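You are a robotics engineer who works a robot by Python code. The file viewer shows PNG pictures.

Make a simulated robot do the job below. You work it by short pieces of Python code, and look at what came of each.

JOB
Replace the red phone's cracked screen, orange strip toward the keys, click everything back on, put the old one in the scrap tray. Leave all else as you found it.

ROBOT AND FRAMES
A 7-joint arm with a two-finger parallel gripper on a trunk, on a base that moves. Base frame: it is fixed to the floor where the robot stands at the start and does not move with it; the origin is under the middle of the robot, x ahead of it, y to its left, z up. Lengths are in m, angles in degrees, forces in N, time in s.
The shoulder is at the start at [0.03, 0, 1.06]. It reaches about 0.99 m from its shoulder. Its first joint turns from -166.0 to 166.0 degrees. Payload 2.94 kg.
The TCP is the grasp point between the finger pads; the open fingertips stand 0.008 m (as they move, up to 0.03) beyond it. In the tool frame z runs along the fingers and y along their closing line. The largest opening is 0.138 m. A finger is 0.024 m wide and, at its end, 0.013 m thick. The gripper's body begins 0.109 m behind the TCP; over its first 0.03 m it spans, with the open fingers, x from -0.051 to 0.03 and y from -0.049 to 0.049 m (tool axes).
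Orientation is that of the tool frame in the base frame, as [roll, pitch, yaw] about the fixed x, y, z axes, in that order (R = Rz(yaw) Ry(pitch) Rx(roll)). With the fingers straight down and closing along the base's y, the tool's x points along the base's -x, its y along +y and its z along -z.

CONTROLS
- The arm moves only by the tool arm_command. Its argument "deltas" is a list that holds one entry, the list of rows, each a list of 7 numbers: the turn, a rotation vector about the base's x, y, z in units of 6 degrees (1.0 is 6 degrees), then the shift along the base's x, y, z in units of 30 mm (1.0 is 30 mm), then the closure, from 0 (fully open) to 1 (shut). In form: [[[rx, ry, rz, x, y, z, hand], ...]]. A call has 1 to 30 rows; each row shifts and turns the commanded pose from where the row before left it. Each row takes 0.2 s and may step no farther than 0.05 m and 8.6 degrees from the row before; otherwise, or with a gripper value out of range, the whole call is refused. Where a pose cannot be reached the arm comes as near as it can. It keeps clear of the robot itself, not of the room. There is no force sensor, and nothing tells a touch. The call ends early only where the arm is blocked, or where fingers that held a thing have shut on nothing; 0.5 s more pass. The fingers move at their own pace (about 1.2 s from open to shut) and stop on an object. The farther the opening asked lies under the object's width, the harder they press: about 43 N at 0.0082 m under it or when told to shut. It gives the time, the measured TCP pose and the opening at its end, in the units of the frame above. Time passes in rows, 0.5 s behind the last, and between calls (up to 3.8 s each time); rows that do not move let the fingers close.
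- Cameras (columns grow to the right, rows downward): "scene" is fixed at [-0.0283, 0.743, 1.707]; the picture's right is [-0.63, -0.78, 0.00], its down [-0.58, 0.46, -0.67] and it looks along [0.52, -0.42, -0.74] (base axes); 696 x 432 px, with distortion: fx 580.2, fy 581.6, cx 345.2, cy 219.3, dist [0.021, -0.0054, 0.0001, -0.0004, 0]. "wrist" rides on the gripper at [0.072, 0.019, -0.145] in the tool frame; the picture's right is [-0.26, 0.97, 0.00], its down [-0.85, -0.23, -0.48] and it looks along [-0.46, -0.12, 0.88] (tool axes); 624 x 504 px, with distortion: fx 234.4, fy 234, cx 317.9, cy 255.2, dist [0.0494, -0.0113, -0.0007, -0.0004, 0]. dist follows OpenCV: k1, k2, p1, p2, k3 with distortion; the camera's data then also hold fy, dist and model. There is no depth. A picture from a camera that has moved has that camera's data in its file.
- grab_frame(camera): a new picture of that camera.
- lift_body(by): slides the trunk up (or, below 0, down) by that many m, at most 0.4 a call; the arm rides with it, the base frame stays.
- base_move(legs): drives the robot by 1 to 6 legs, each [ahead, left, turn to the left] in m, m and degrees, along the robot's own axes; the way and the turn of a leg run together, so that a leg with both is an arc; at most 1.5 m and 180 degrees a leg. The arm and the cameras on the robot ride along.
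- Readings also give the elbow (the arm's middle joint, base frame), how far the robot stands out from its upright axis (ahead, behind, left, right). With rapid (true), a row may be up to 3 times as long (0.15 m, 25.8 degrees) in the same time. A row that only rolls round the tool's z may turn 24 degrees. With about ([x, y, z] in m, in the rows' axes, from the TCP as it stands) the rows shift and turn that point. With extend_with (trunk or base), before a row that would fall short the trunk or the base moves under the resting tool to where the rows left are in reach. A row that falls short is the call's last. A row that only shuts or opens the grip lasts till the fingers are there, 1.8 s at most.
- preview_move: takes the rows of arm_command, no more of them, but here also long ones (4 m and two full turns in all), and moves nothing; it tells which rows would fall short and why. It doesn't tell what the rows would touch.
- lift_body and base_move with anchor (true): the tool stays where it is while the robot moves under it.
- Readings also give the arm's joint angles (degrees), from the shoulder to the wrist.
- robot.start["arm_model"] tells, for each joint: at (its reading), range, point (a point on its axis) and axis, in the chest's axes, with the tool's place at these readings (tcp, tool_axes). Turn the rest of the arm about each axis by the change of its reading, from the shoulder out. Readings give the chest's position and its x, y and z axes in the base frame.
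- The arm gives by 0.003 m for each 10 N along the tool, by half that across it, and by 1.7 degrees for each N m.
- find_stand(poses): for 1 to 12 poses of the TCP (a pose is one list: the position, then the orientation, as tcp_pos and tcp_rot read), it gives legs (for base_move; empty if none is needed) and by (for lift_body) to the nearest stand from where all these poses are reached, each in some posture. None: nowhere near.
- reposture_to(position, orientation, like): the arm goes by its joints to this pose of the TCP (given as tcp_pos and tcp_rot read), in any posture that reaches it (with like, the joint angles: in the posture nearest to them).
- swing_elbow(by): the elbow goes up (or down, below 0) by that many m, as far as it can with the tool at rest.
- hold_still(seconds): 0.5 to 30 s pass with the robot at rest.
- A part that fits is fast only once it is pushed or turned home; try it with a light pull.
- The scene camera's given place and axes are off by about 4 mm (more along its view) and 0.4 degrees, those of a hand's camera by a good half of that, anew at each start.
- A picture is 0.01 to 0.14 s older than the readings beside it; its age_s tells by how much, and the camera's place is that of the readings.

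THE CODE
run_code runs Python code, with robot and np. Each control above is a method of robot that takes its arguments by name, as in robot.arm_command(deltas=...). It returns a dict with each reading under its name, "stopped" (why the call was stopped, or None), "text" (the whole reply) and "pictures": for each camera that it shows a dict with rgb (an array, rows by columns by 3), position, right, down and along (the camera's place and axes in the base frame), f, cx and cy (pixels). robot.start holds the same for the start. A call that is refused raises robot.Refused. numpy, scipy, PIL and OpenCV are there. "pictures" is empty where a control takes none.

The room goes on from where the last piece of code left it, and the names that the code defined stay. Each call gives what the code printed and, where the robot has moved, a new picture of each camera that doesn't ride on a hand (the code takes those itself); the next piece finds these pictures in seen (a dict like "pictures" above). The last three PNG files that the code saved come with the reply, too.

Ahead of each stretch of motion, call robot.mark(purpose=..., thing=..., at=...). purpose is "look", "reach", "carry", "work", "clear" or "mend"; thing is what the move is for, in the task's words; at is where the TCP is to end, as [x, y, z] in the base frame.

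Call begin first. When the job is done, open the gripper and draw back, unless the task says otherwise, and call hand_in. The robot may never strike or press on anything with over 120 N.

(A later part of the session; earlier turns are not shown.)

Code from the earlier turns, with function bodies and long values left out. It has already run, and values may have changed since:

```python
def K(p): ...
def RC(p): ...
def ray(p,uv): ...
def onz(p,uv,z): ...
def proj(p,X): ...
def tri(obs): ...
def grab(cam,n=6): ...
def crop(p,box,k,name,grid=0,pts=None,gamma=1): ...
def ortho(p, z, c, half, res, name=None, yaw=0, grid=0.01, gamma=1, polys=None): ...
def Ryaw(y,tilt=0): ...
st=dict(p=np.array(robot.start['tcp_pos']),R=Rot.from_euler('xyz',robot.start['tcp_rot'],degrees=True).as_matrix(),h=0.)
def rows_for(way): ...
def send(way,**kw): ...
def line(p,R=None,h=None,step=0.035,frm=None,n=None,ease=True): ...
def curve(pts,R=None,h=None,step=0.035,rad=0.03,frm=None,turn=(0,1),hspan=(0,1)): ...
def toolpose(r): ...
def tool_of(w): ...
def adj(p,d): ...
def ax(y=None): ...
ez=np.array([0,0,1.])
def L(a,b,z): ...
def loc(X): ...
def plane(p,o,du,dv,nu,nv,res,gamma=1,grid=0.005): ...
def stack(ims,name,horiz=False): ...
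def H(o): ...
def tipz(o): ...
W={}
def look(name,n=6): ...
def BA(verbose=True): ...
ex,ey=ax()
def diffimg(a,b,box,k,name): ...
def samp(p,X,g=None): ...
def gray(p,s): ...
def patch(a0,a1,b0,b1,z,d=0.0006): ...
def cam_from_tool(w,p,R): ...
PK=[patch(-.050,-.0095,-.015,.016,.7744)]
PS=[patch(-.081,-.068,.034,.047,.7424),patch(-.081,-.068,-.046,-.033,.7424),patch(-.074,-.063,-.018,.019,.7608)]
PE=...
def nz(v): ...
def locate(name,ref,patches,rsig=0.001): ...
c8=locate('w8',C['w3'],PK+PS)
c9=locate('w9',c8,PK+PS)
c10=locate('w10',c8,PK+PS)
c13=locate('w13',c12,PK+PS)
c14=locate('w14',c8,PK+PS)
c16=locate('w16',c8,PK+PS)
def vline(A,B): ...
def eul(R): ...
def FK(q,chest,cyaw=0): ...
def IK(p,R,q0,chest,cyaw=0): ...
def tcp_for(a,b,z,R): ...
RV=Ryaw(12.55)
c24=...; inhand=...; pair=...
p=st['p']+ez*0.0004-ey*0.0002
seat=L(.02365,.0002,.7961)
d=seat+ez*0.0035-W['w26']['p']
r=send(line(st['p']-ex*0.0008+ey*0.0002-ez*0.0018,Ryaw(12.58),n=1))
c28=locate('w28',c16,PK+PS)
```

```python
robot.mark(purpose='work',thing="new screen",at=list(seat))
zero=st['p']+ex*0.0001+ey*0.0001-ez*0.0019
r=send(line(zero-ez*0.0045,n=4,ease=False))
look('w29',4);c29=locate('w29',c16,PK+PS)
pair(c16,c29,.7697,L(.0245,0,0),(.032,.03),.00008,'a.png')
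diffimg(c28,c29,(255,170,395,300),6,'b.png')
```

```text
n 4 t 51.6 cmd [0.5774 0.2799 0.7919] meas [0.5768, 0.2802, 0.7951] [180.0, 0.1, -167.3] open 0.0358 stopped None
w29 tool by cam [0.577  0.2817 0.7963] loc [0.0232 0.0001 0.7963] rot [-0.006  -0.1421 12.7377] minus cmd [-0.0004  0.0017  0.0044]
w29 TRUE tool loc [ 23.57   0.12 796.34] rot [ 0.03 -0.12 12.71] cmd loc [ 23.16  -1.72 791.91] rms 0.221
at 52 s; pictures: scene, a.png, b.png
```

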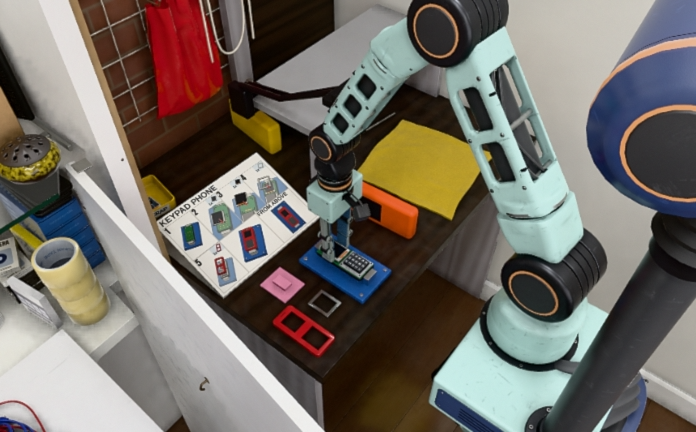

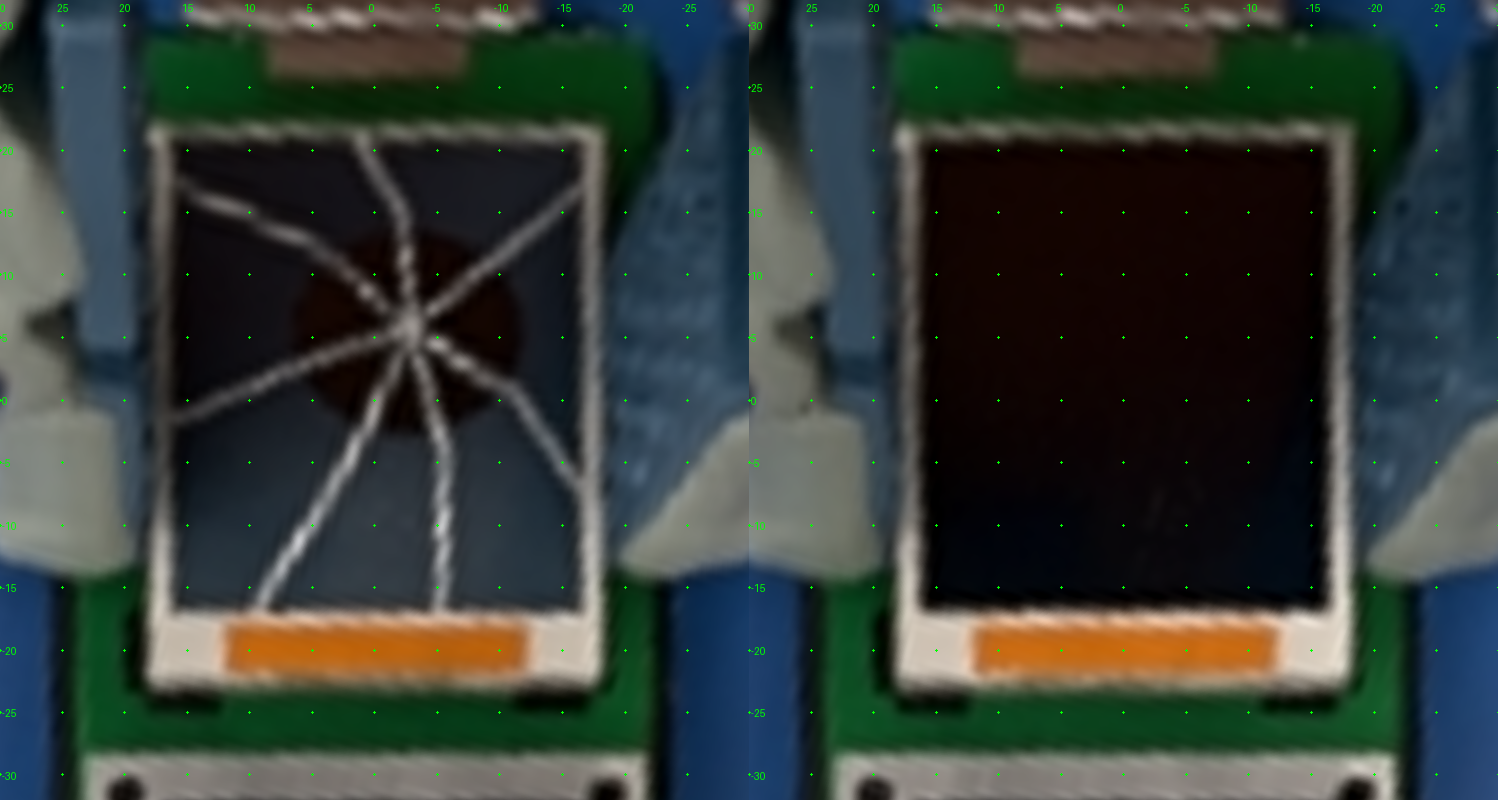

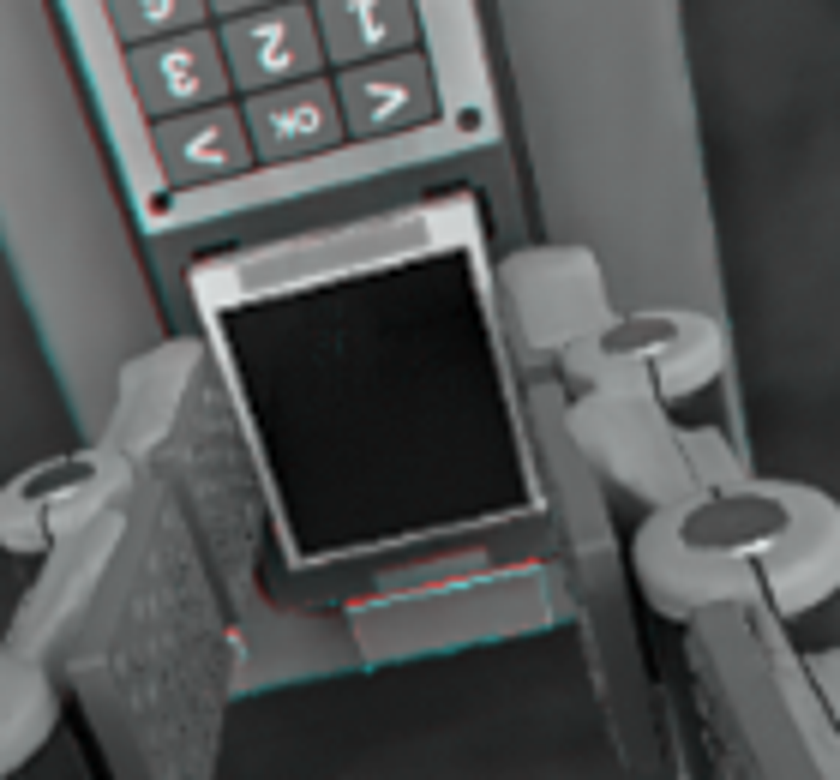

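```python
r=send(line(zero+ez*0.0014,n=3,ease=False))
look('w30',4);c30=locate('w30',c29,PK+PS)
diffimg(c29,c30,(255,170,395,300),6,'b.png')
```

```text
n 3 t 52.5 cmd [0.5774 0.2799 0.7978] meas [0.5757, 0.2802, 0.7991] [-179.9, 0.1, -167.3] open 0.0358 stopped None
w30 tool by cam [0.5754 0.2824 0.7999] loc [0.0217 0.0011 0.7999] rot [-0.1452  0.0773 12.7327] minus cmd [-0.0021  0.0025  0.002 ]
w30 TRUE tool loc [ 21.7    0.42 799.58] rot [-0.13  0.04 12.69] cmd loc [ 23.16  -1.72 797.81] rms 0.100
at 53 s; pictures: scene, b.png
```

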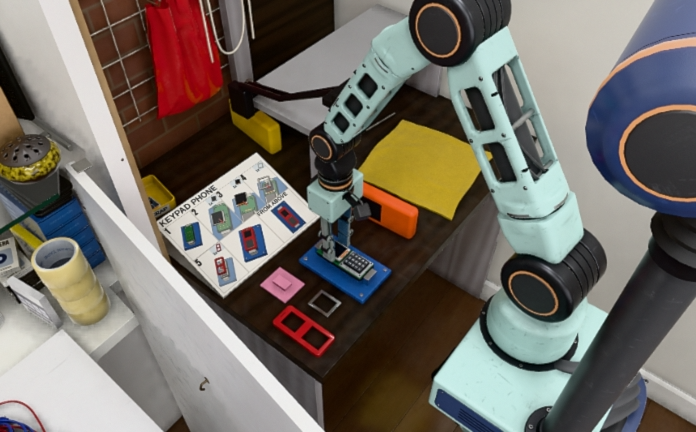

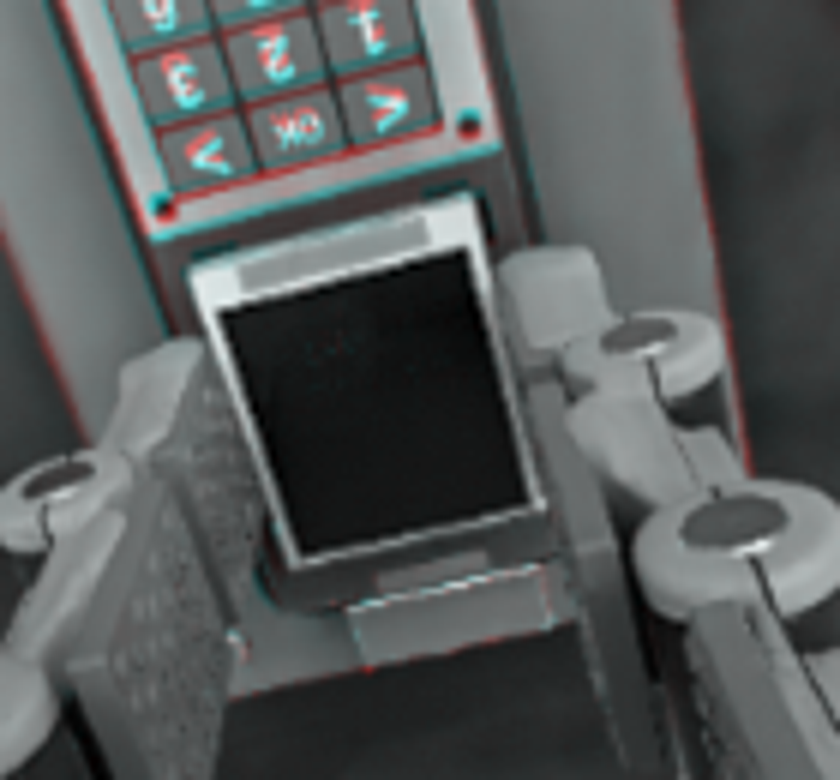

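```python
robot.mark(purpose='work',thing="new screen",at=list(seat))
way=line(zero+ez*0.009,n=2,ease=False);way+=line(zero+ez*0.0028,frm=way[-1],n=4)
r=send(way)
look('w31',4);c31=locate('w31',c29,PK+PS)
```

```text
n 6 t 53.9 cmd [0.5774 0.2799 0.7992] meas [0.5765, 0.282, 0.8011] [-179.9, 0.1, -167.3] open 0.0358 stopped None
w31 tool by cam [0.5766 0.2821 0.8007] loc [0.0228 0.0006 0.8007] rot [-0.1373  0.0611 12.8427] minus cmd [-0.0008  0.0021  0.0015]
w31 TRUE tool loc [ 23.45   0.83 801.09] rot [-0.11  0.02 12.77] cmd loc [ 23.16  -1.72 799.21] rms 0.091
at 54 s; pictures: scene
```

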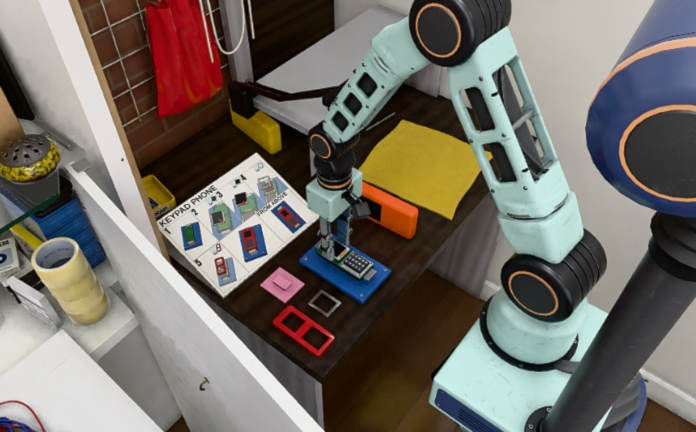

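```python
seat=L(.02362,.00012,.7963)
d=seat+ez*0.002-W['w31']['p']
r=send(line(st['p']+d,n=3,ease=False))
look('w32',4);c32=locate('w32',c29,PK+PS)
d=seat-W['w32']['p']
if np.linalg.norm(d[:2])<0.0006:
    zero=st['p']+d*[.6,.6,1]
    r=send(line(zero-ez*0.007,n=6,ease=False))
    look('w33',4);c33=locate('w33',c29,PK+PS)
    diffimg(c29,c33,(255,170,395,300),6,'b.png');print(r['text'])
```

```text
n 3 t 54.8 cmd [0.5777 0.2793 0.7964] meas [0.5759, 0.2819, 0.7966] [-179.9, 0.1, -167.3] open 0.0358 stopped None
w32 tool by cam [0.5767 0.2813 0.7969] loc [ 0.0228 -0.0003  0.7969] rot [-0.135  -0.0415 12.7026] minus cmd [-0.001   0.002   0.0005]
w32 TRUE tool loc [ 23.44   0.68 797.42] rot [-0.11 -0.05 12.7 ] cmd loc [ 23.33  -2.44 796.42] rms 0.064
n 6 t 56.2 cmd [0.5779 0.279  0.7883] meas [0.5791, 0.281, 0.795] [179.9, 0.2, -167.3] open 0.0358 stopped None
w33 tool by cam [0.5765 0.2813 0.7951] loc [ 0.0226 -0.0002  0.7951] rot [-0.0391 -0.1697 12.6572] minus cmd [-0.0014  0.0023  0.0068]
w33 TRUE tool loc [ 23.91   0.06 796.13] rot [-0.04 -0.18 12.67] cmd loc [ 23.44  -2.77 788.3 ] rms 0.069
time: 56.2
tcp_pos: [0.5791, 0.281, 0.795]
tcp_rot: [179.9, 0.2, -167.3]
opening: 0.0358
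joint angles: [5.4, 30.9, 1.5, 120.4, -1.5, 28.7, -2.5]
elbow: [0.3824, 0.2466, 1.3589]
joints allow a turn about the tool's z of: [230.0, -220.0]
trunk travel left (down, up): [-0.286, 0.168]
robot x, y, heading: [0.1361, 0.2089, 12.8]
stands out: [0.492, 0.283, 0.283, 0.283]
chest position: [0.1394, 0.2112, 1.0657]
chest axes: [[0.9746, 0.2239, 0.0014], [-0.2239, 0.9746, -0.0002], [-0.0015, -0.0001, 1.0]]
at 56 s; pictures: scene, b.png
```

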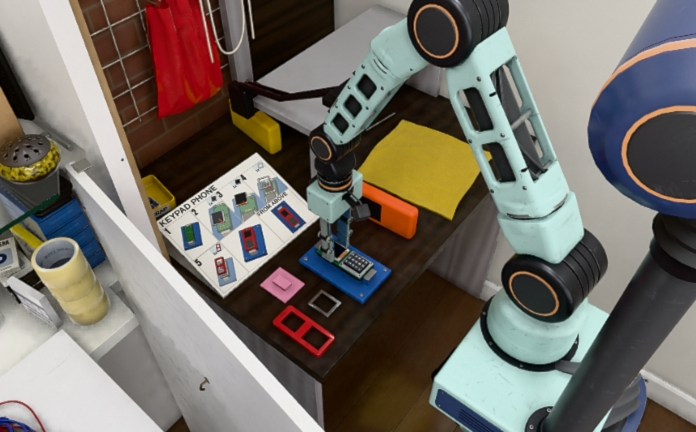

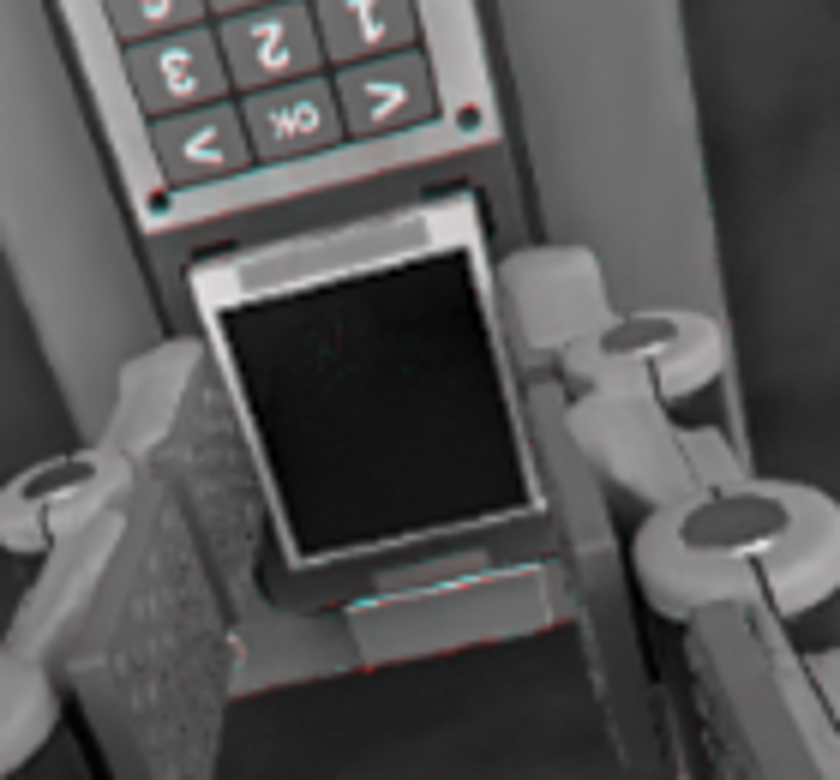

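```python
for k in W:
    r_=W[k]['r'];print(k,r_['chest position'],r_['chest axes'][0][2],r_['chest axes'][2][:2],r_['tcp_pos'][2],round(W[k]['cmd'][2],4))
```

```text
w2 [0.0003, -0.0004, 1.0591] 0.0 [0.0, -0.0001] 0.7971 0.798
w3 [0.0002, -0.0005, 1.0591] 0.0002 [-0.0002, -0.0002] 0.7955 0.7945
w4 [0.0002, -0.0004, 1.0591] 0.0001 [-0.0001, -0.0001] 0.8111 0.8125
w5 [0.0003, -0.0003, 1.0591] -0.0001 [0.0001, 0.0] 0.7633 0.763
w6 [0.0002, -0.0003, 1.0592] 0.0001 [-0.0001, 0.0] 0.7617 0.7615
w7 [0.0003, -0.0003, 1.0591] 0.0 [0.0, 0.0] 0.7615 0.7615
w8 [0.0002, -0.0003, 1.0591] 0.0001 [-0.0001, 0.0] 0.8053 0.806
w9 [0.0003, -0.0003, 1.0591] 0.0 [0.0, 0.0] 0.7954 0.7962
w10 [0.0002, -0.0003, 1.0591] 0.0001 [-0.0001, 0.0] 0.7959 0.7962
w11 [0.0003, -0.0003, 1.0591] 0.0 [0.0, 0.0] 0.8126 0.8122
w12 [0.0003, -0.0003, 1.0592] 0.0 [0.0, 0.0] 0.7599 0.7598
w13 [0.0003, -0.0003, 1.0592] 0.0 [0.0, 0.0] 0.7598 0.7598
w14 [0.0004, -0.0002, 1.0592] -0.0001 [0.0001, 0.0001] 0.8053 0.806
w15 [0.0003, -0.0003, 1.0592] 0.0 [0.0, 0.0] 0.7956 0.7964
w16 [0.0003, -0.0003, 1.0591] 0.0 [0.0, 0.0001] 0.7955 0.7964
w17 [0.0002, -0.0003, 1.0592] 0.0001 [-0.0001, 0.0] 0.8139 0.8144
w18 [0.0011, 0.0008, 1.0646] -0.0001 [0.0001, 0.0001] 0.896 0.9
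w19 [0.141, 0.2106, 1.0664] 0.0001 [0.0, -0.0001] 0.9145 0.9145
w20 [0.141, 0.2107, 1.0664] 0.0001 [-0.0001, 0.0] 0.8211 0.8206
w21 [0.1411, 0.2107, 1.0664] -0.0001 [0.0001, 0.0] 0.7724 0.7731
w22 [0.1411, 0.2107, 1.0664] 0.0 [0.0, 0.0] 0.7727 0.7731
w23 [0.1411, 0.2107, 1.0664] 0.0 [0.0, 0.0] 0.7877 0.786
w24 [0.1411, 0.2107, 1.0664] 0.0 [-0.0001, 0.0] 0.773 0.7725
w25 [0.1411, 0.2107, 1.0664] 0.0 [0.0, 0.0001] 0.7731 0.7729
w26 [0.1412, 0.2108, 1.0664] -0.0002 [0.0001, 0.0001] 0.8038 0.8045
w27 [0.1412, 0.2107, 1.0664] -0.0001 [0.0001, 0.0001] 0.7998 0.8001
w28 [0.1412, 0.2107, 1.0664] -0.0001 [0.0001, 0.0] 0.7973 0.7983
w29 [0.1406, 0.2106, 1.0665] 0.0006 [-0.0006, -0.0001] 0.7951 0.7919
w30 [0.141, 0.2107, 1.0663] 0.0001 [-0.0001, 0.0] 0.7991 0.7978
w31 [0.1411, 0.2107, 1.0664] -0.0001 [0.0001, 0.0] 0.8011 0.7992
w32 [0.1411, 0.2107, 1.0664] 0.0 [0.0, 0.0] 0.7966 0.7964
w33 [0.1394, 0.2112, 1.0657] 0.0014 [-0.0015, -0.0001] 0.795 0.7883
at 56 s; pictures: none, as the robot has not moved
```

```python
cnt=[100]
def dz(v,ref,patches=None,n=2):
    r=send(line(st['p']+ez*v,n=n,ease=False));cnt[0]+=1;k='w%d'%cnt[0]
    w=grab('wrist',4);W[k]=dict(w=w,cmd=st['p'].copy(),r=r);c=locate(k,ref,patches or PK+PS);print('   flex',r['chest axes'][0][2],r['chest axes'][2][0],r['chest position']);return c
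cA=dz(0.0035,c29,n=3)
```

```text
n 3 t 57.0 cmd [0.5779 0.279  0.7918] meas [0.5791, 0.281, 0.795] [179.9, 0.1, -167.3] open 0.0358 stopped None
w101 TRUE tool loc [ 23.93   0.07 796.16] rot [-0.02 -0.14 12.67] cmd loc [ 23.44  -2.77 791.8 ] rms 0.069
   flex 0.0005 -0.0005 [0.1404, 0.2121, 1.0652]
at 57 s; pictures: scene
```

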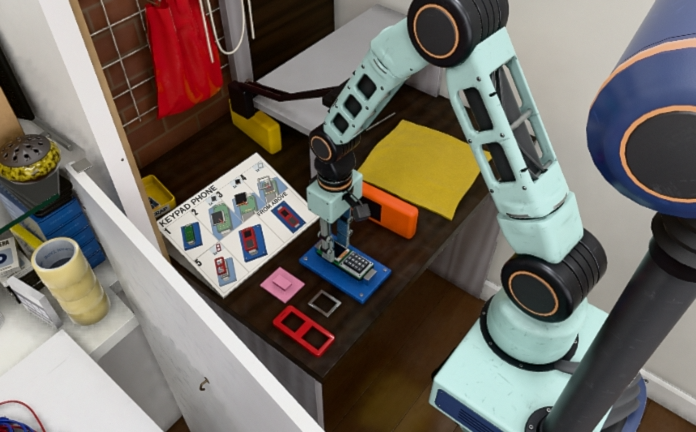

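```python
cA=dz(0.0027,c29,n=3)
```

```text
n 3 t 57.9 cmd [0.5779 0.279  0.7945] meas [0.5788, 0.2809, 0.7951] [179.9, 0.1, -167.3] open 0.0358 stopped None
w102 TRUE tool loc [ 23.56   0.06 796.3 ] rot [-0.01 -0.14 12.66] cmd loc [ 23.44  -2.77 794.5 ] rms 0.027
   flex 0.0 0.0 [0.1408, 0.2122, 1.0651]
at 58 s; pictures: scene
```

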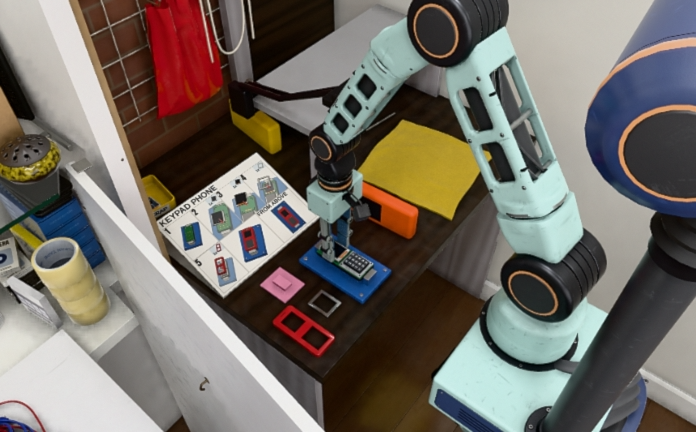

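```python
cA=dz(0.001,c29,n=2)
```

```text
n 2 t 58.4 cmd [0.5779 0.279  0.7955] meas [0.5788, 0.2809, 0.7951] [179.9, 0.1, -167.3] open 0.0358 stopped None
w103 TRUE tool loc [ 23.56   0.05 796.27] rot [-0.02 -0.14 12.66] cmd loc [ 23.44  -2.77 795.5 ] rms 0.030
   flex -0.0001 0.0001 [0.1409, 0.2123, 1.0653]
at 58 s; pictures: scene
```

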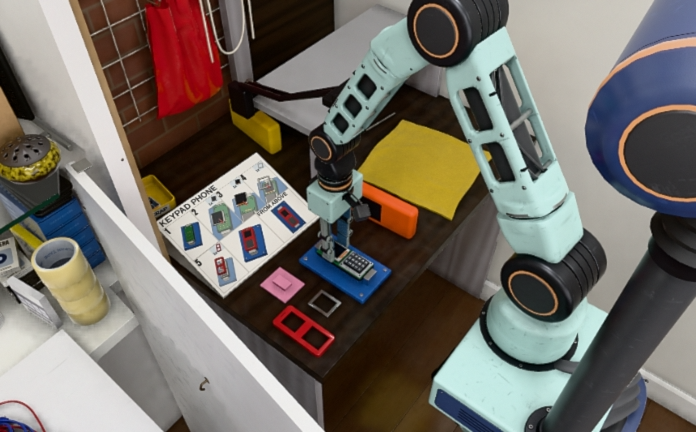

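```python
robot.mark(purpose='clear',thing="new screen",at=list(seat))
r=send([(st['p'],st['R'],H(0.046))])
look('w34',4);c34=locate('w34',c29,PK+PS);print(r['chest axes'][0][2])
pair(c14,c34,.7697,L(.0245,0,0),(.032,.03),.00008,'a.png')
off=ex*0.0001+ey*0.003+ez*0.001
fp=W['w12']['p'].copy()
robot.mark(purpose='reach',thing="metal frame",at=list(fp))
t=fp-off
r=send(curve([[*st['p'][:2],0.83],[*t[:2],0.826],t+ez*0.011],Ryaw(12.4),H(0.053),step=0.035,rad=0.03,hspan=(.2,.6)))
look('w35',4);c35=locate('w35',c13,PK+PS)
pair(c13,c35,.735,L(-.025,0.0975,0),(.035,.03),.00008,'b.png')
```

```text
n 1 t 59.2 cmd [0.5779 0.279  0.7955] meas [0.5769, 0.2799, 0.7948] [179.9, 0.1, -167.3] open 0.0459 stopped None
w34 tool by cam [0.5771 0.2817 0.796 ] loc [0.0233 0.     0.796 ] rot [ 0.0694  0.0437 12.6593] minus cmd [-0.0008  0.0027  0.0005]
w34 TRUE tool loc [ 23.32  -0.65 796.13] rot [ 0.05  0.01 12.67] cmd loc [ 23.44  -2.77 795.5 ] rms 0.089
0.0
n 8 t 61.2 cmd [0.5097 0.3633 0.7702] meas [0.508, 0.3637, 0.7696] [179.8, -0.1, -167.4] open 0.054 stopped None
w35 tool by cam [0.5078 0.3643 0.7703] loc [-0.0263  0.0958  0.7703] rot [ 0.245   0.1389 12.6583] minus cmd [-0.0019  0.0009  0.0002]
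w35 TRUE tool loc [-25.9   95.84 770.44] rot [ 0.23  0.12 12.63] cmd loc [-24.6   94.51 770.18] rms 0.150
at 61 s; pictures: scene, a.png, b.png
```

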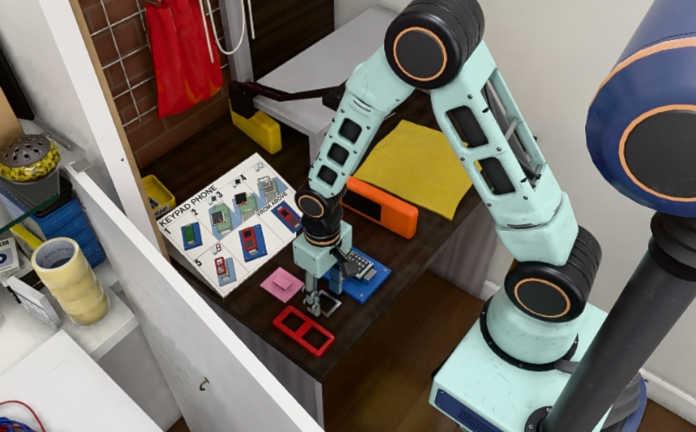

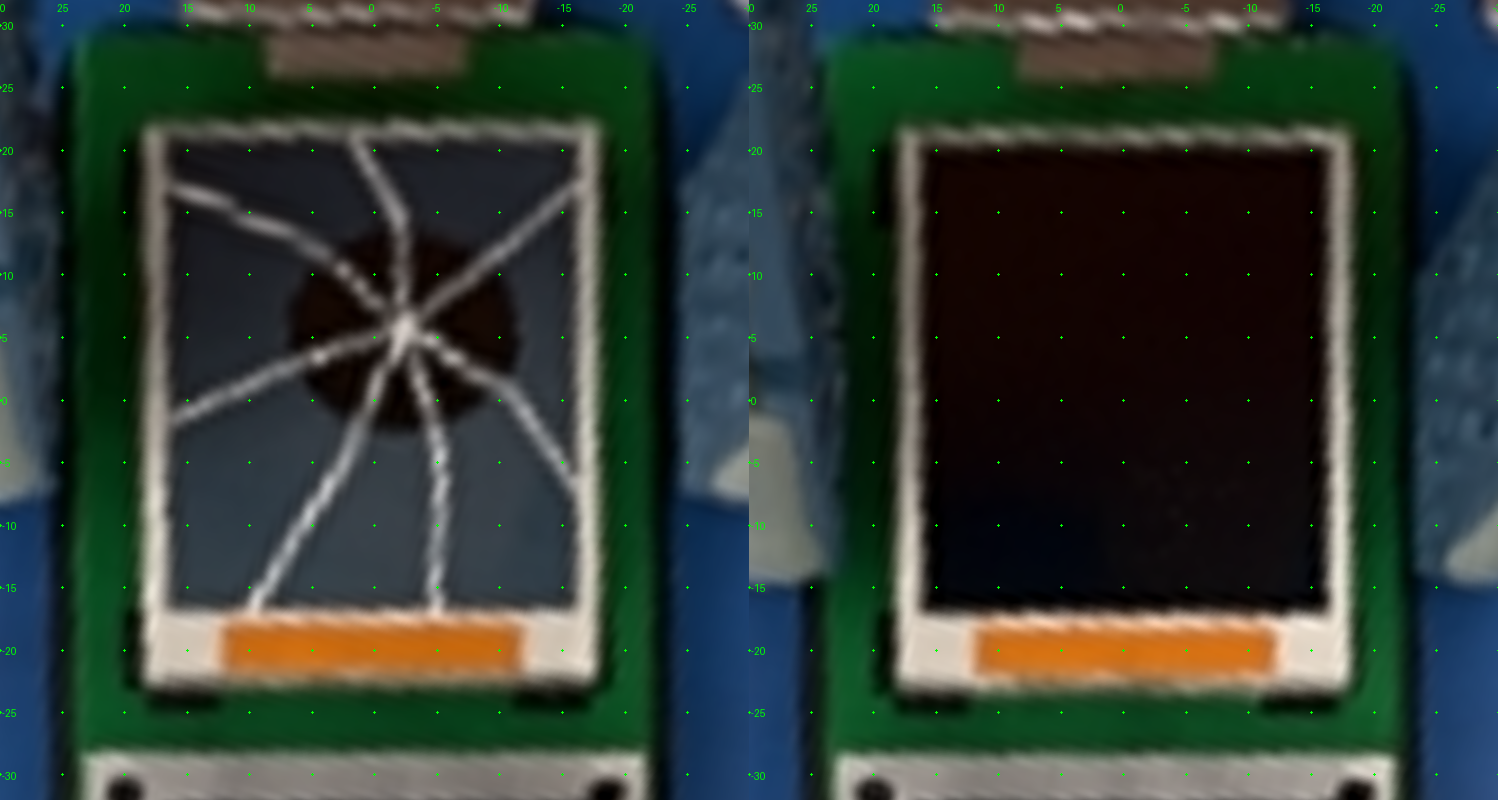

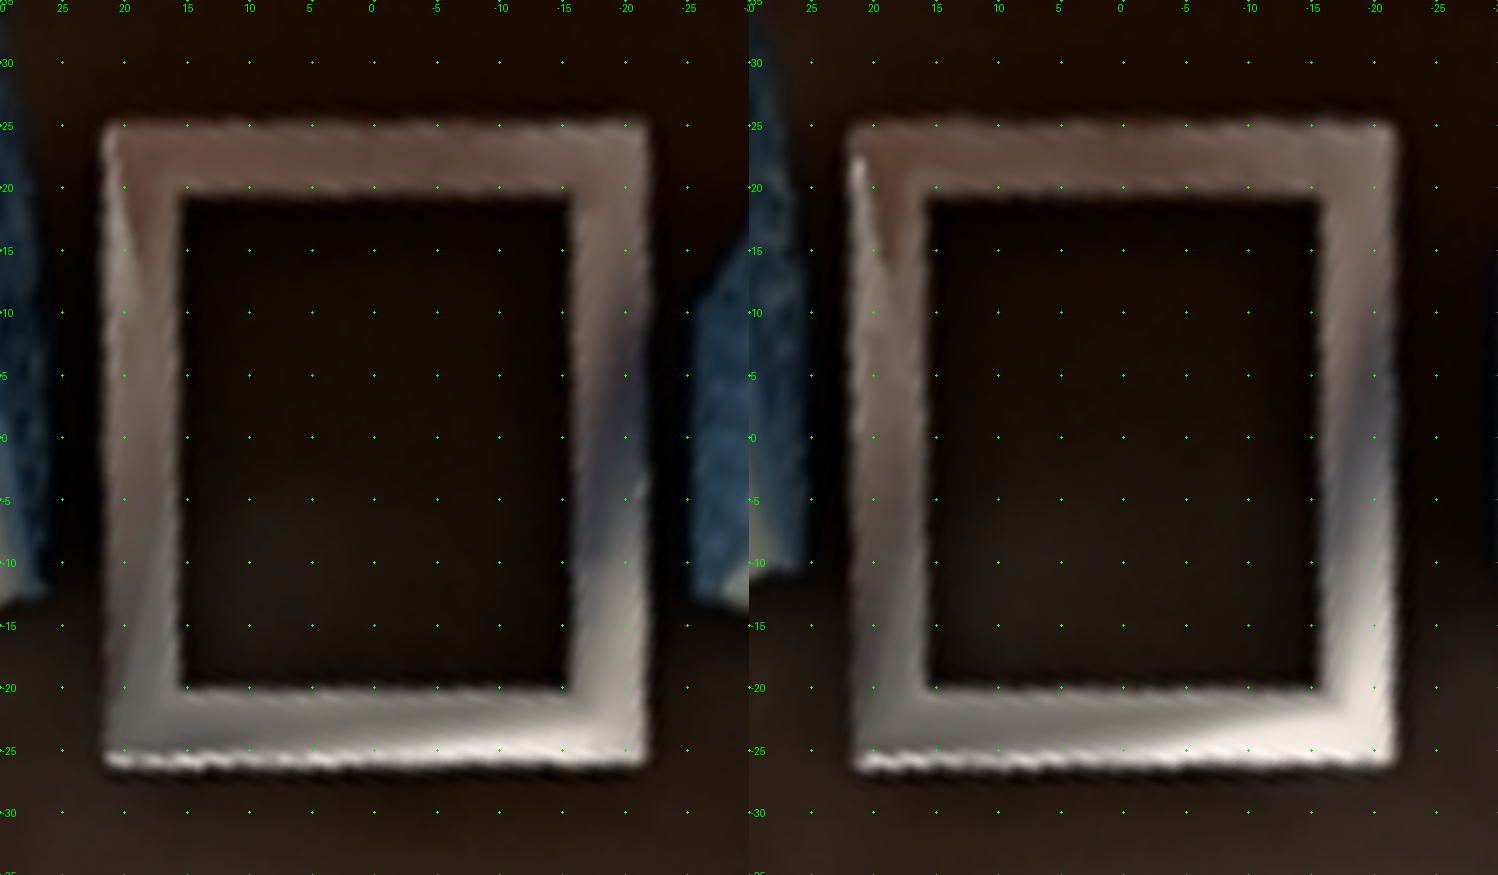

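```python
d=L(-.025,.0975,.7603)-W['w35']['p']
r=send(line(st['p']+d,h=H(0.05),n=4))
look('w36',4);c36=locate('w36',c13,PK+PS)
d=L(-.025,.0975,.7603)-W['w36']['p'];print(d)
if np.linalg.norm(d)<0.002:
    p=st['p']+d*0.7
    r=send([(p,st['R'],H(0.046)),(p,st['R'],H(0.0365))])
    look('w37',4);c37=locate('w37',c13,PK+PS)
    pair(c10,inhand('w37',c10),.7708,L(.0245,0,0),(.035,.03),.00008,'a.png')
```

```text
n 4 t 62.3 cmd [0.5102 0.3652 0.76  ] meas [0.5108, 0.3663, 0.761] [179.8, -0.1, -167.4] open 0.0507 stopped None
w36 tool by cam [0.509  0.366  0.7606] loc [-0.0247  0.0973  0.7606] rot [ 0.1186  0.0171 12.6523] minus cmd [-0.0013  0.0008  0.0006]
w36 TRUE tool loc [-24.    98.09 760.28] rot [ 0.15  0.02 12.63] cmd loc [-23.7   96.17 760.04] rms 0.115
[-0.0008 -0.0008  0.    ]
n 2 t 63.4 cmd [0.5096 0.3646 0.76  ] meas [0.5105, 0.3658, 0.7612] [179.8, -0.1, -167.4] open 0.043 stopped None
w37 tool by cam [0.508  0.3655 0.7601] loc [-0.0258  0.097   0.7601] rot [ 0.22    0.0485 12.7272] minus cmd [-0.0016  0.0009  0.    ]
w37 TRUE tool loc [-24.49  97.57 760.53] rot [ 0.23  0.02 12.66] cmd loc [-24.4   95.75 760.05] rms 0.104
at 63 s; pictures: scene, a.png
```

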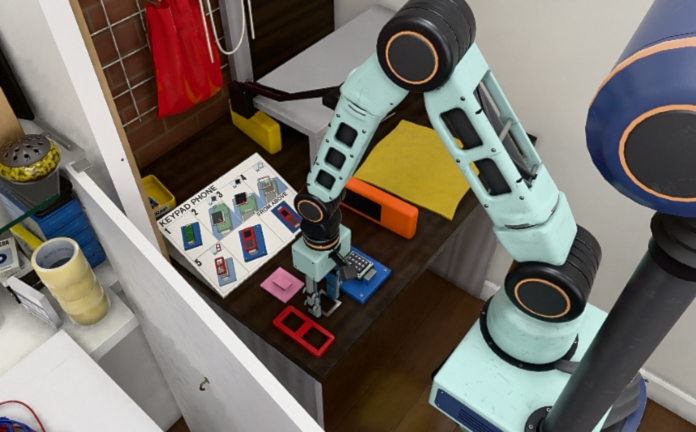

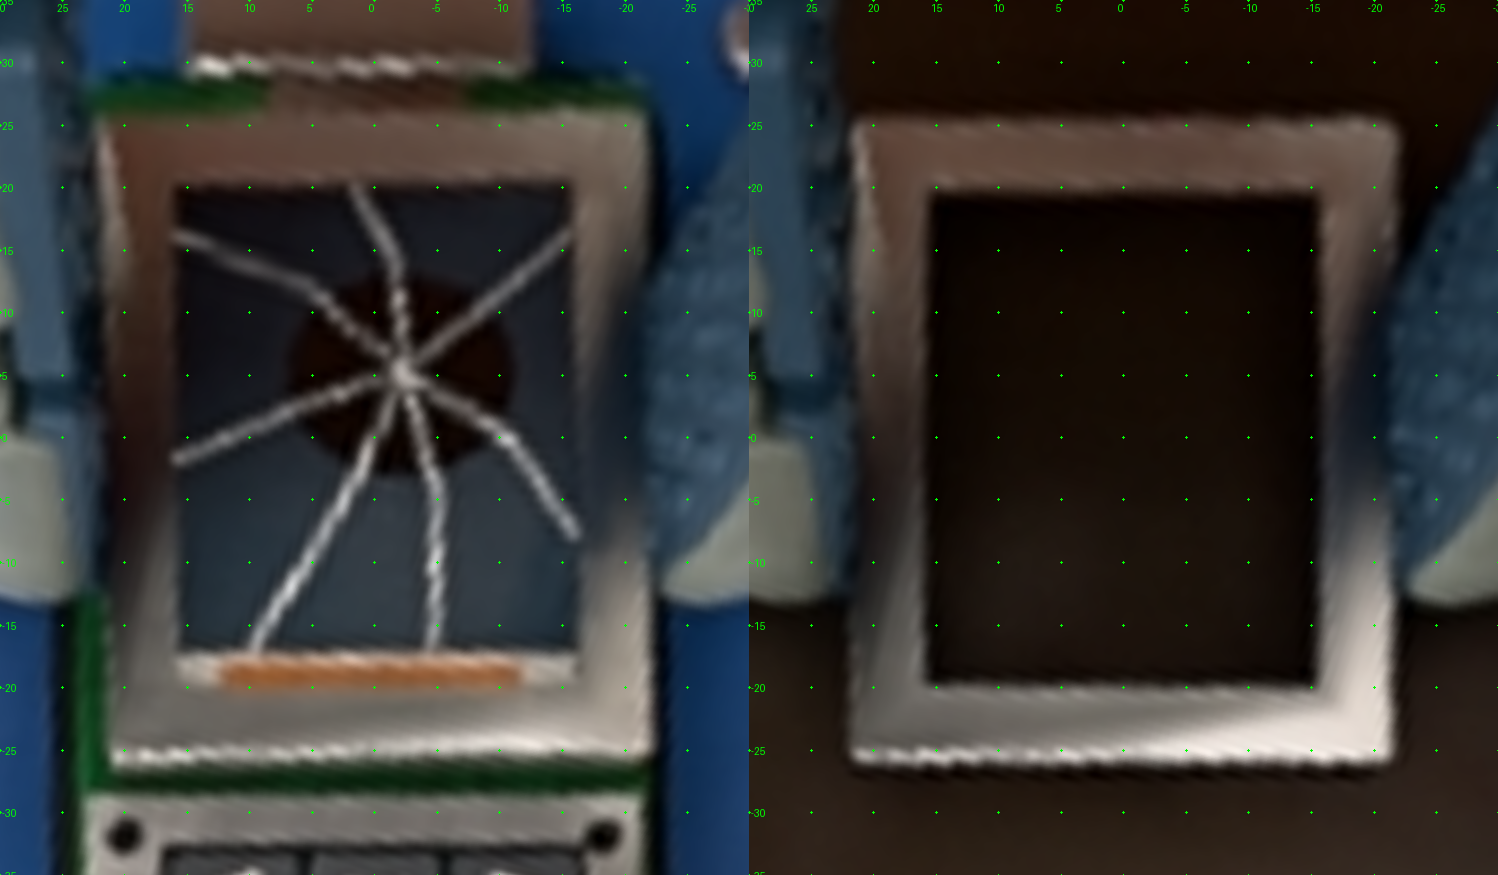

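```python
seat=L(.0253,.00015,.7962)
robot.mark(purpose='carry',thing="metal frame",at=list(seat))
off=ex*0.0+ey*0.0021+ez*0.0004;t=seat-off
way=curve([[*st['p'][:2],0.826],[*t[:2],0.828],t+ez*0.011],Ryaw(12.5),step=0.03,rad=0.025)
way+=line(t+ez*0.007,frm=way[-1],n=2,ease=False)
r=send(way)
look('w38');c38=locate('w38',c29,PK+PS)
pair(c8,inhand('w38',c10),.7708,L(.0245,0,0),(.035,.03),.00008,'a.png')
```

```text
n 11 t 65.9 cmd [0.5795 0.2802 0.8028] meas [0.5788, 0.2803, 0.804] [-180.0, 0.0, -167.4] open 0.043 stopped None
w38 tool by cam [0.5789 0.2831 0.8038] loc [0.0253 0.001  0.8038] rot [ 0.1184 -0.1322 12.6297] minus cmd [-0.0006  0.0029  0.001 ]
w38 TRUE tool loc [ 25.53   0.11 805.05] rot [ 0.1  -0.15 12.6 ] cmd loc [ 25.3   -1.95 802.8 ] rms 0.095
at 66 s; pictures: scene, a.png
```

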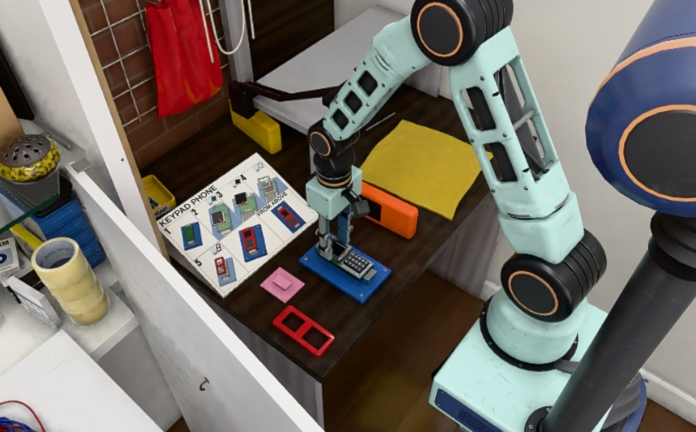

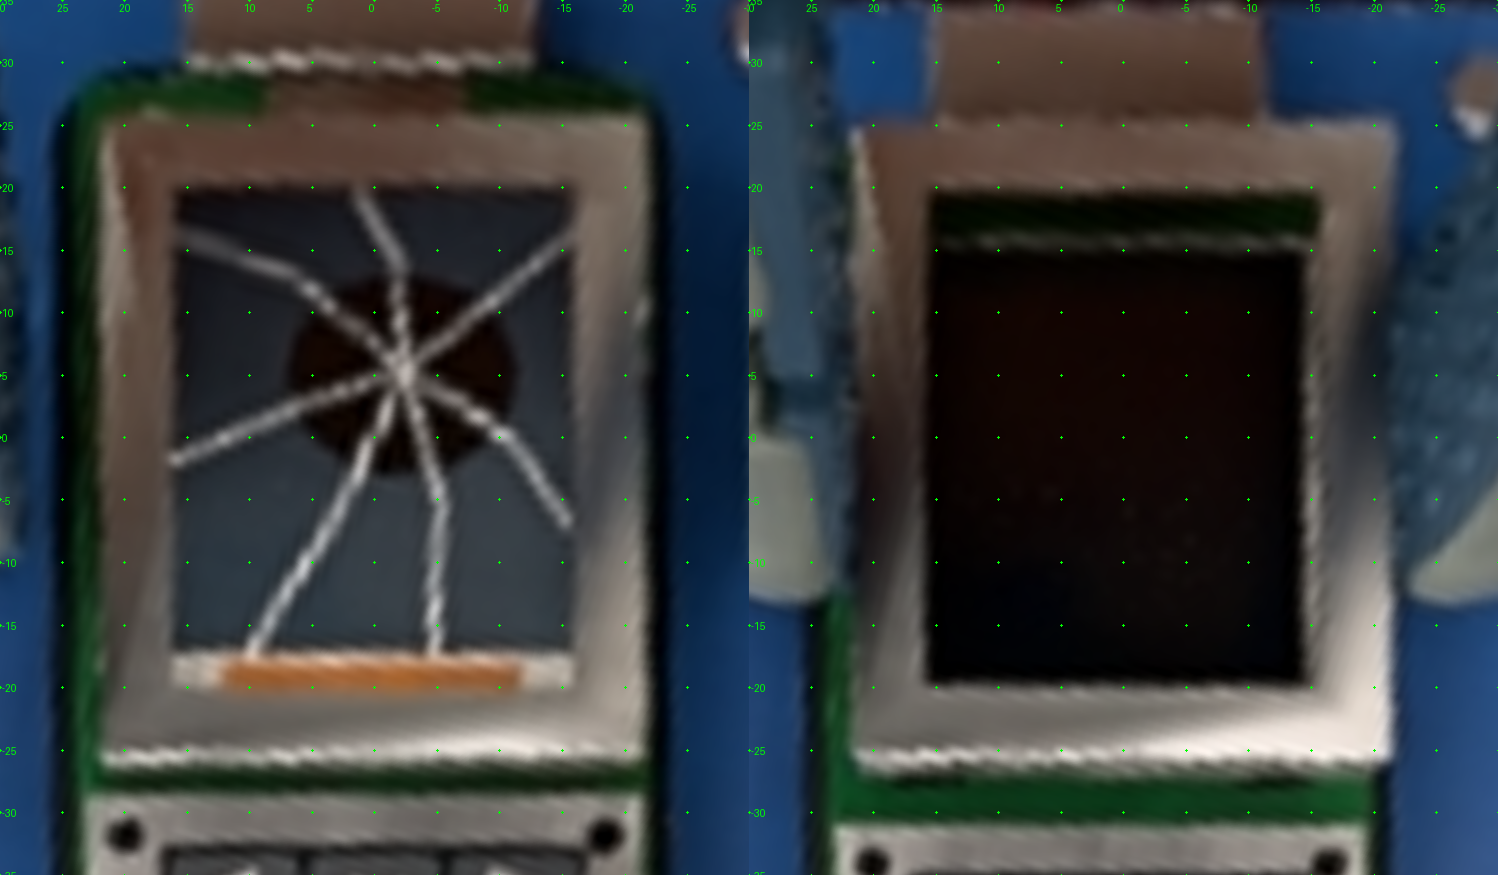

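```python
seat=L(.0254,.00015,.7965)
d=seat+ez*0.003-W['w38']['p']
r=send(line(st['p']+d,Ryaw(12.62),n=4,ease=False))
look('w39',4);c39=locate('w39',c29,PK+PS);print(r['chest axes'][0][2])
```

```text
n 4 t 67.0 cmd [0.5794 0.2802 0.7972] meas [0.5795, 0.2817, 0.7977] [-180.0, 0.0, -167.4] open 0.043 stopped None
w39 tool by cam [0.5785 0.2806 0.7993] loc [ 0.0244 -0.0013  0.7993] rot [ 0.064  -0.062  12.6788] minus cmd [-0.0009  0.0004  0.002 ]
w39 TRUE tool loc [ 25.28   0.22 798.52] rot [ 0.06 -0.1  12.63] cmd loc [ 25.17  -1.91 797.25] rms 0.083
0.0
at 67 s; pictures: scene
```

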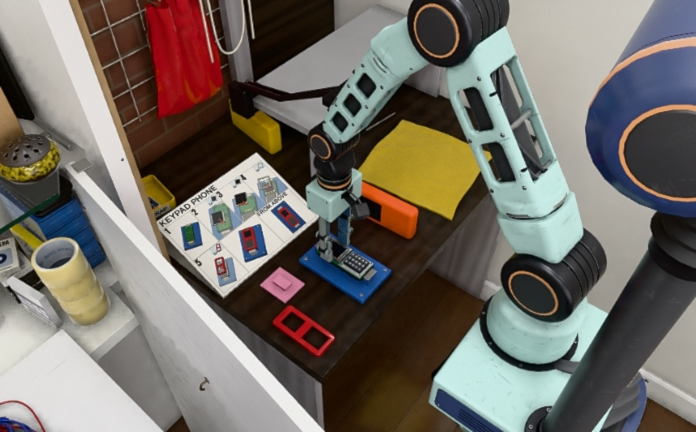

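```python
robot.mark(purpose='work',thing="metal frame",at=list(seat))
c40=dz(-0.0095,c29,n=6)
pair(c8,c40,.7708,L(.0245,0,0),(.035,.03),.00008,'a.png')
diffimg(c39,c40,(255,170,395,300),6,'b.png')
```

```text
n 6 t 68.5 cmd [0.5794 0.2802 0.7877] meas [0.5785, 0.2819, 0.7962] [179.9, 0.1, -167.5] open 0.043 stopped None
w104 TRUE tool loc [ 24.92   0.31 796.63] rot [ 0.11 -0.18 12.53] cmd loc [ 25.17  -1.91 787.75] rms 0.104
   flex 0.002 -0.002 [0.1397, 0.211, 1.0658]
at 68 s; pictures: scene, a.png, b.png
```

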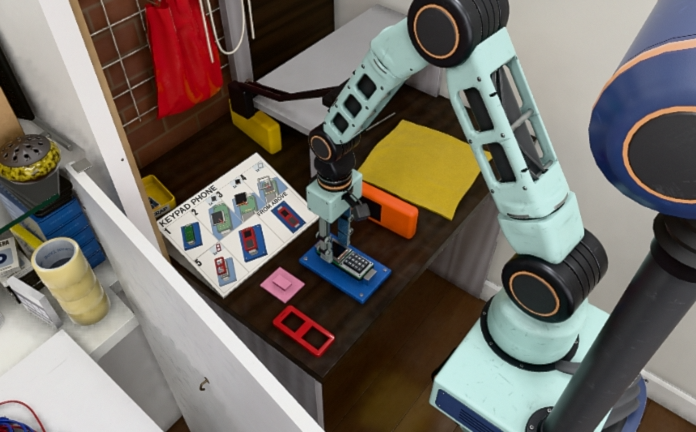

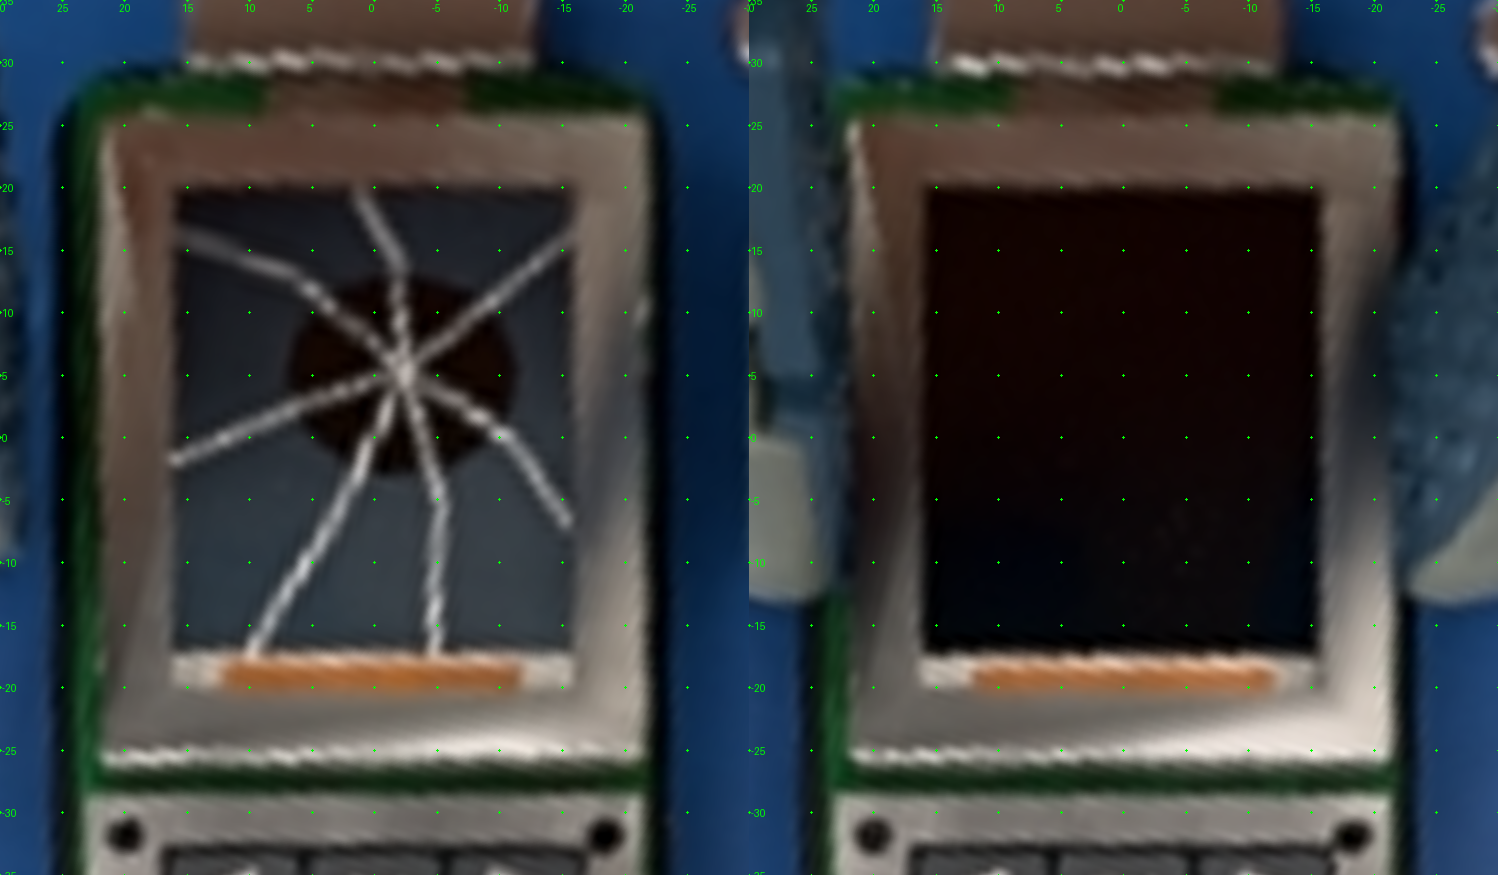

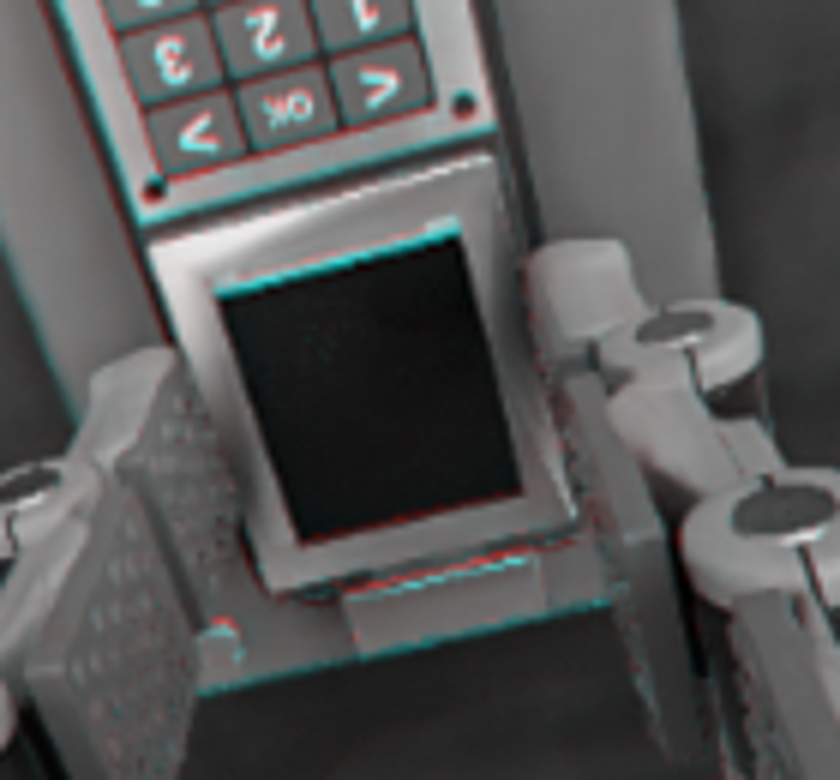

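```python
c41=dz(0.0086,c29,n=6)
```

```text
n 6 t 69.8 cmd [0.5794 0.2802 0.7963] meas [0.5785, 0.2819, 0.7962] [179.9, 0.1, -167.4] open 0.043 stopped None
w105 TRUE tool loc [ 24.91   0.32 796.69] rot [ 0.1  -0.1  12.56] cmd loc [ 25.17  -1.91 796.35] rms 0.101
   flex 0.0001 -0.0001 [0.142, 0.2118, 1.0648]
at 70 s; pictures: scene
```

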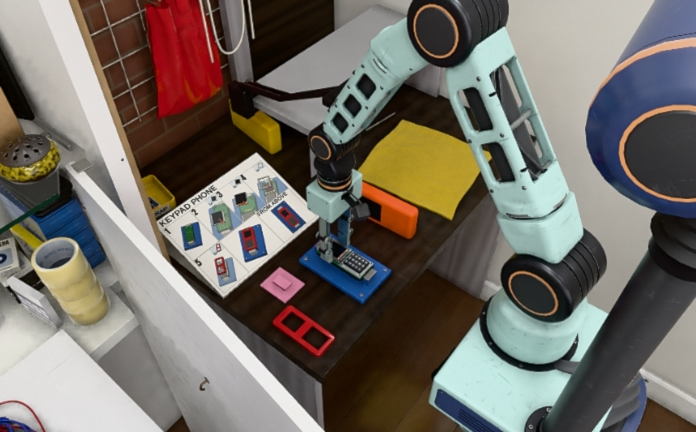

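```python
c41=dz(0.0014,c29,n=2)
```

```text
n 2 t 70.3 cmd [0.5794 0.2802 0.7977] meas [0.5785, 0.2819, 0.7962] [179.9, 0.1, -167.4] open 0.043 stopped None
w106 TRUE tool loc [ 24.91   0.32 796.71] rot [ 0.09 -0.1  12.56] cmd loc [ 25.17  -1.91 797.75] rms 0.100
   flex -0.0001 0.0001 [0.1422, 0.2118, 1.0649]
at 70 s; pictures: scene
```

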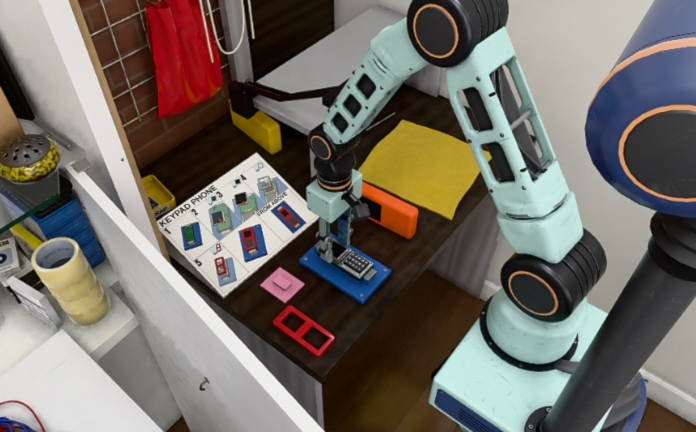

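```python
robot.mark(purpose='clear',thing="metal frame",at=list(seat))
r=send([(st['p'],st['R'],H(0.062))])
look('w42');c42=locate('w42',c29,PK+PS);print(r['chest axes'][0][2],r['chest position'])
pair(c9,c42,.7708,L(.0245,0,0),(.035,.03),.00008,'a.png')
```

```text
n 1 t 71.1 cmd [0.5794 0.2802 0.7977] meas [0.5784, 0.2807, 0.7989] [179.9, 0.1, -167.4] open 0.0616 stopped None
w42 tool by cam [0.5788 0.2821 0.7981] loc [0.025  0.0001 0.7981] rot [ 0.1074 -0.1731 12.6079] minus cmd [-0.0006  0.0019  0.0003]
w42 TRUE tool loc [ 25.43  -0.1  798.52] rot [ 0.11 -0.2  12.59] cmd loc [ 25.17  -1.91 797.75] rms 0.083
0.0 [0.1421, 0.2117, 1.065]
at 71 s; pictures: scene, a.png
```

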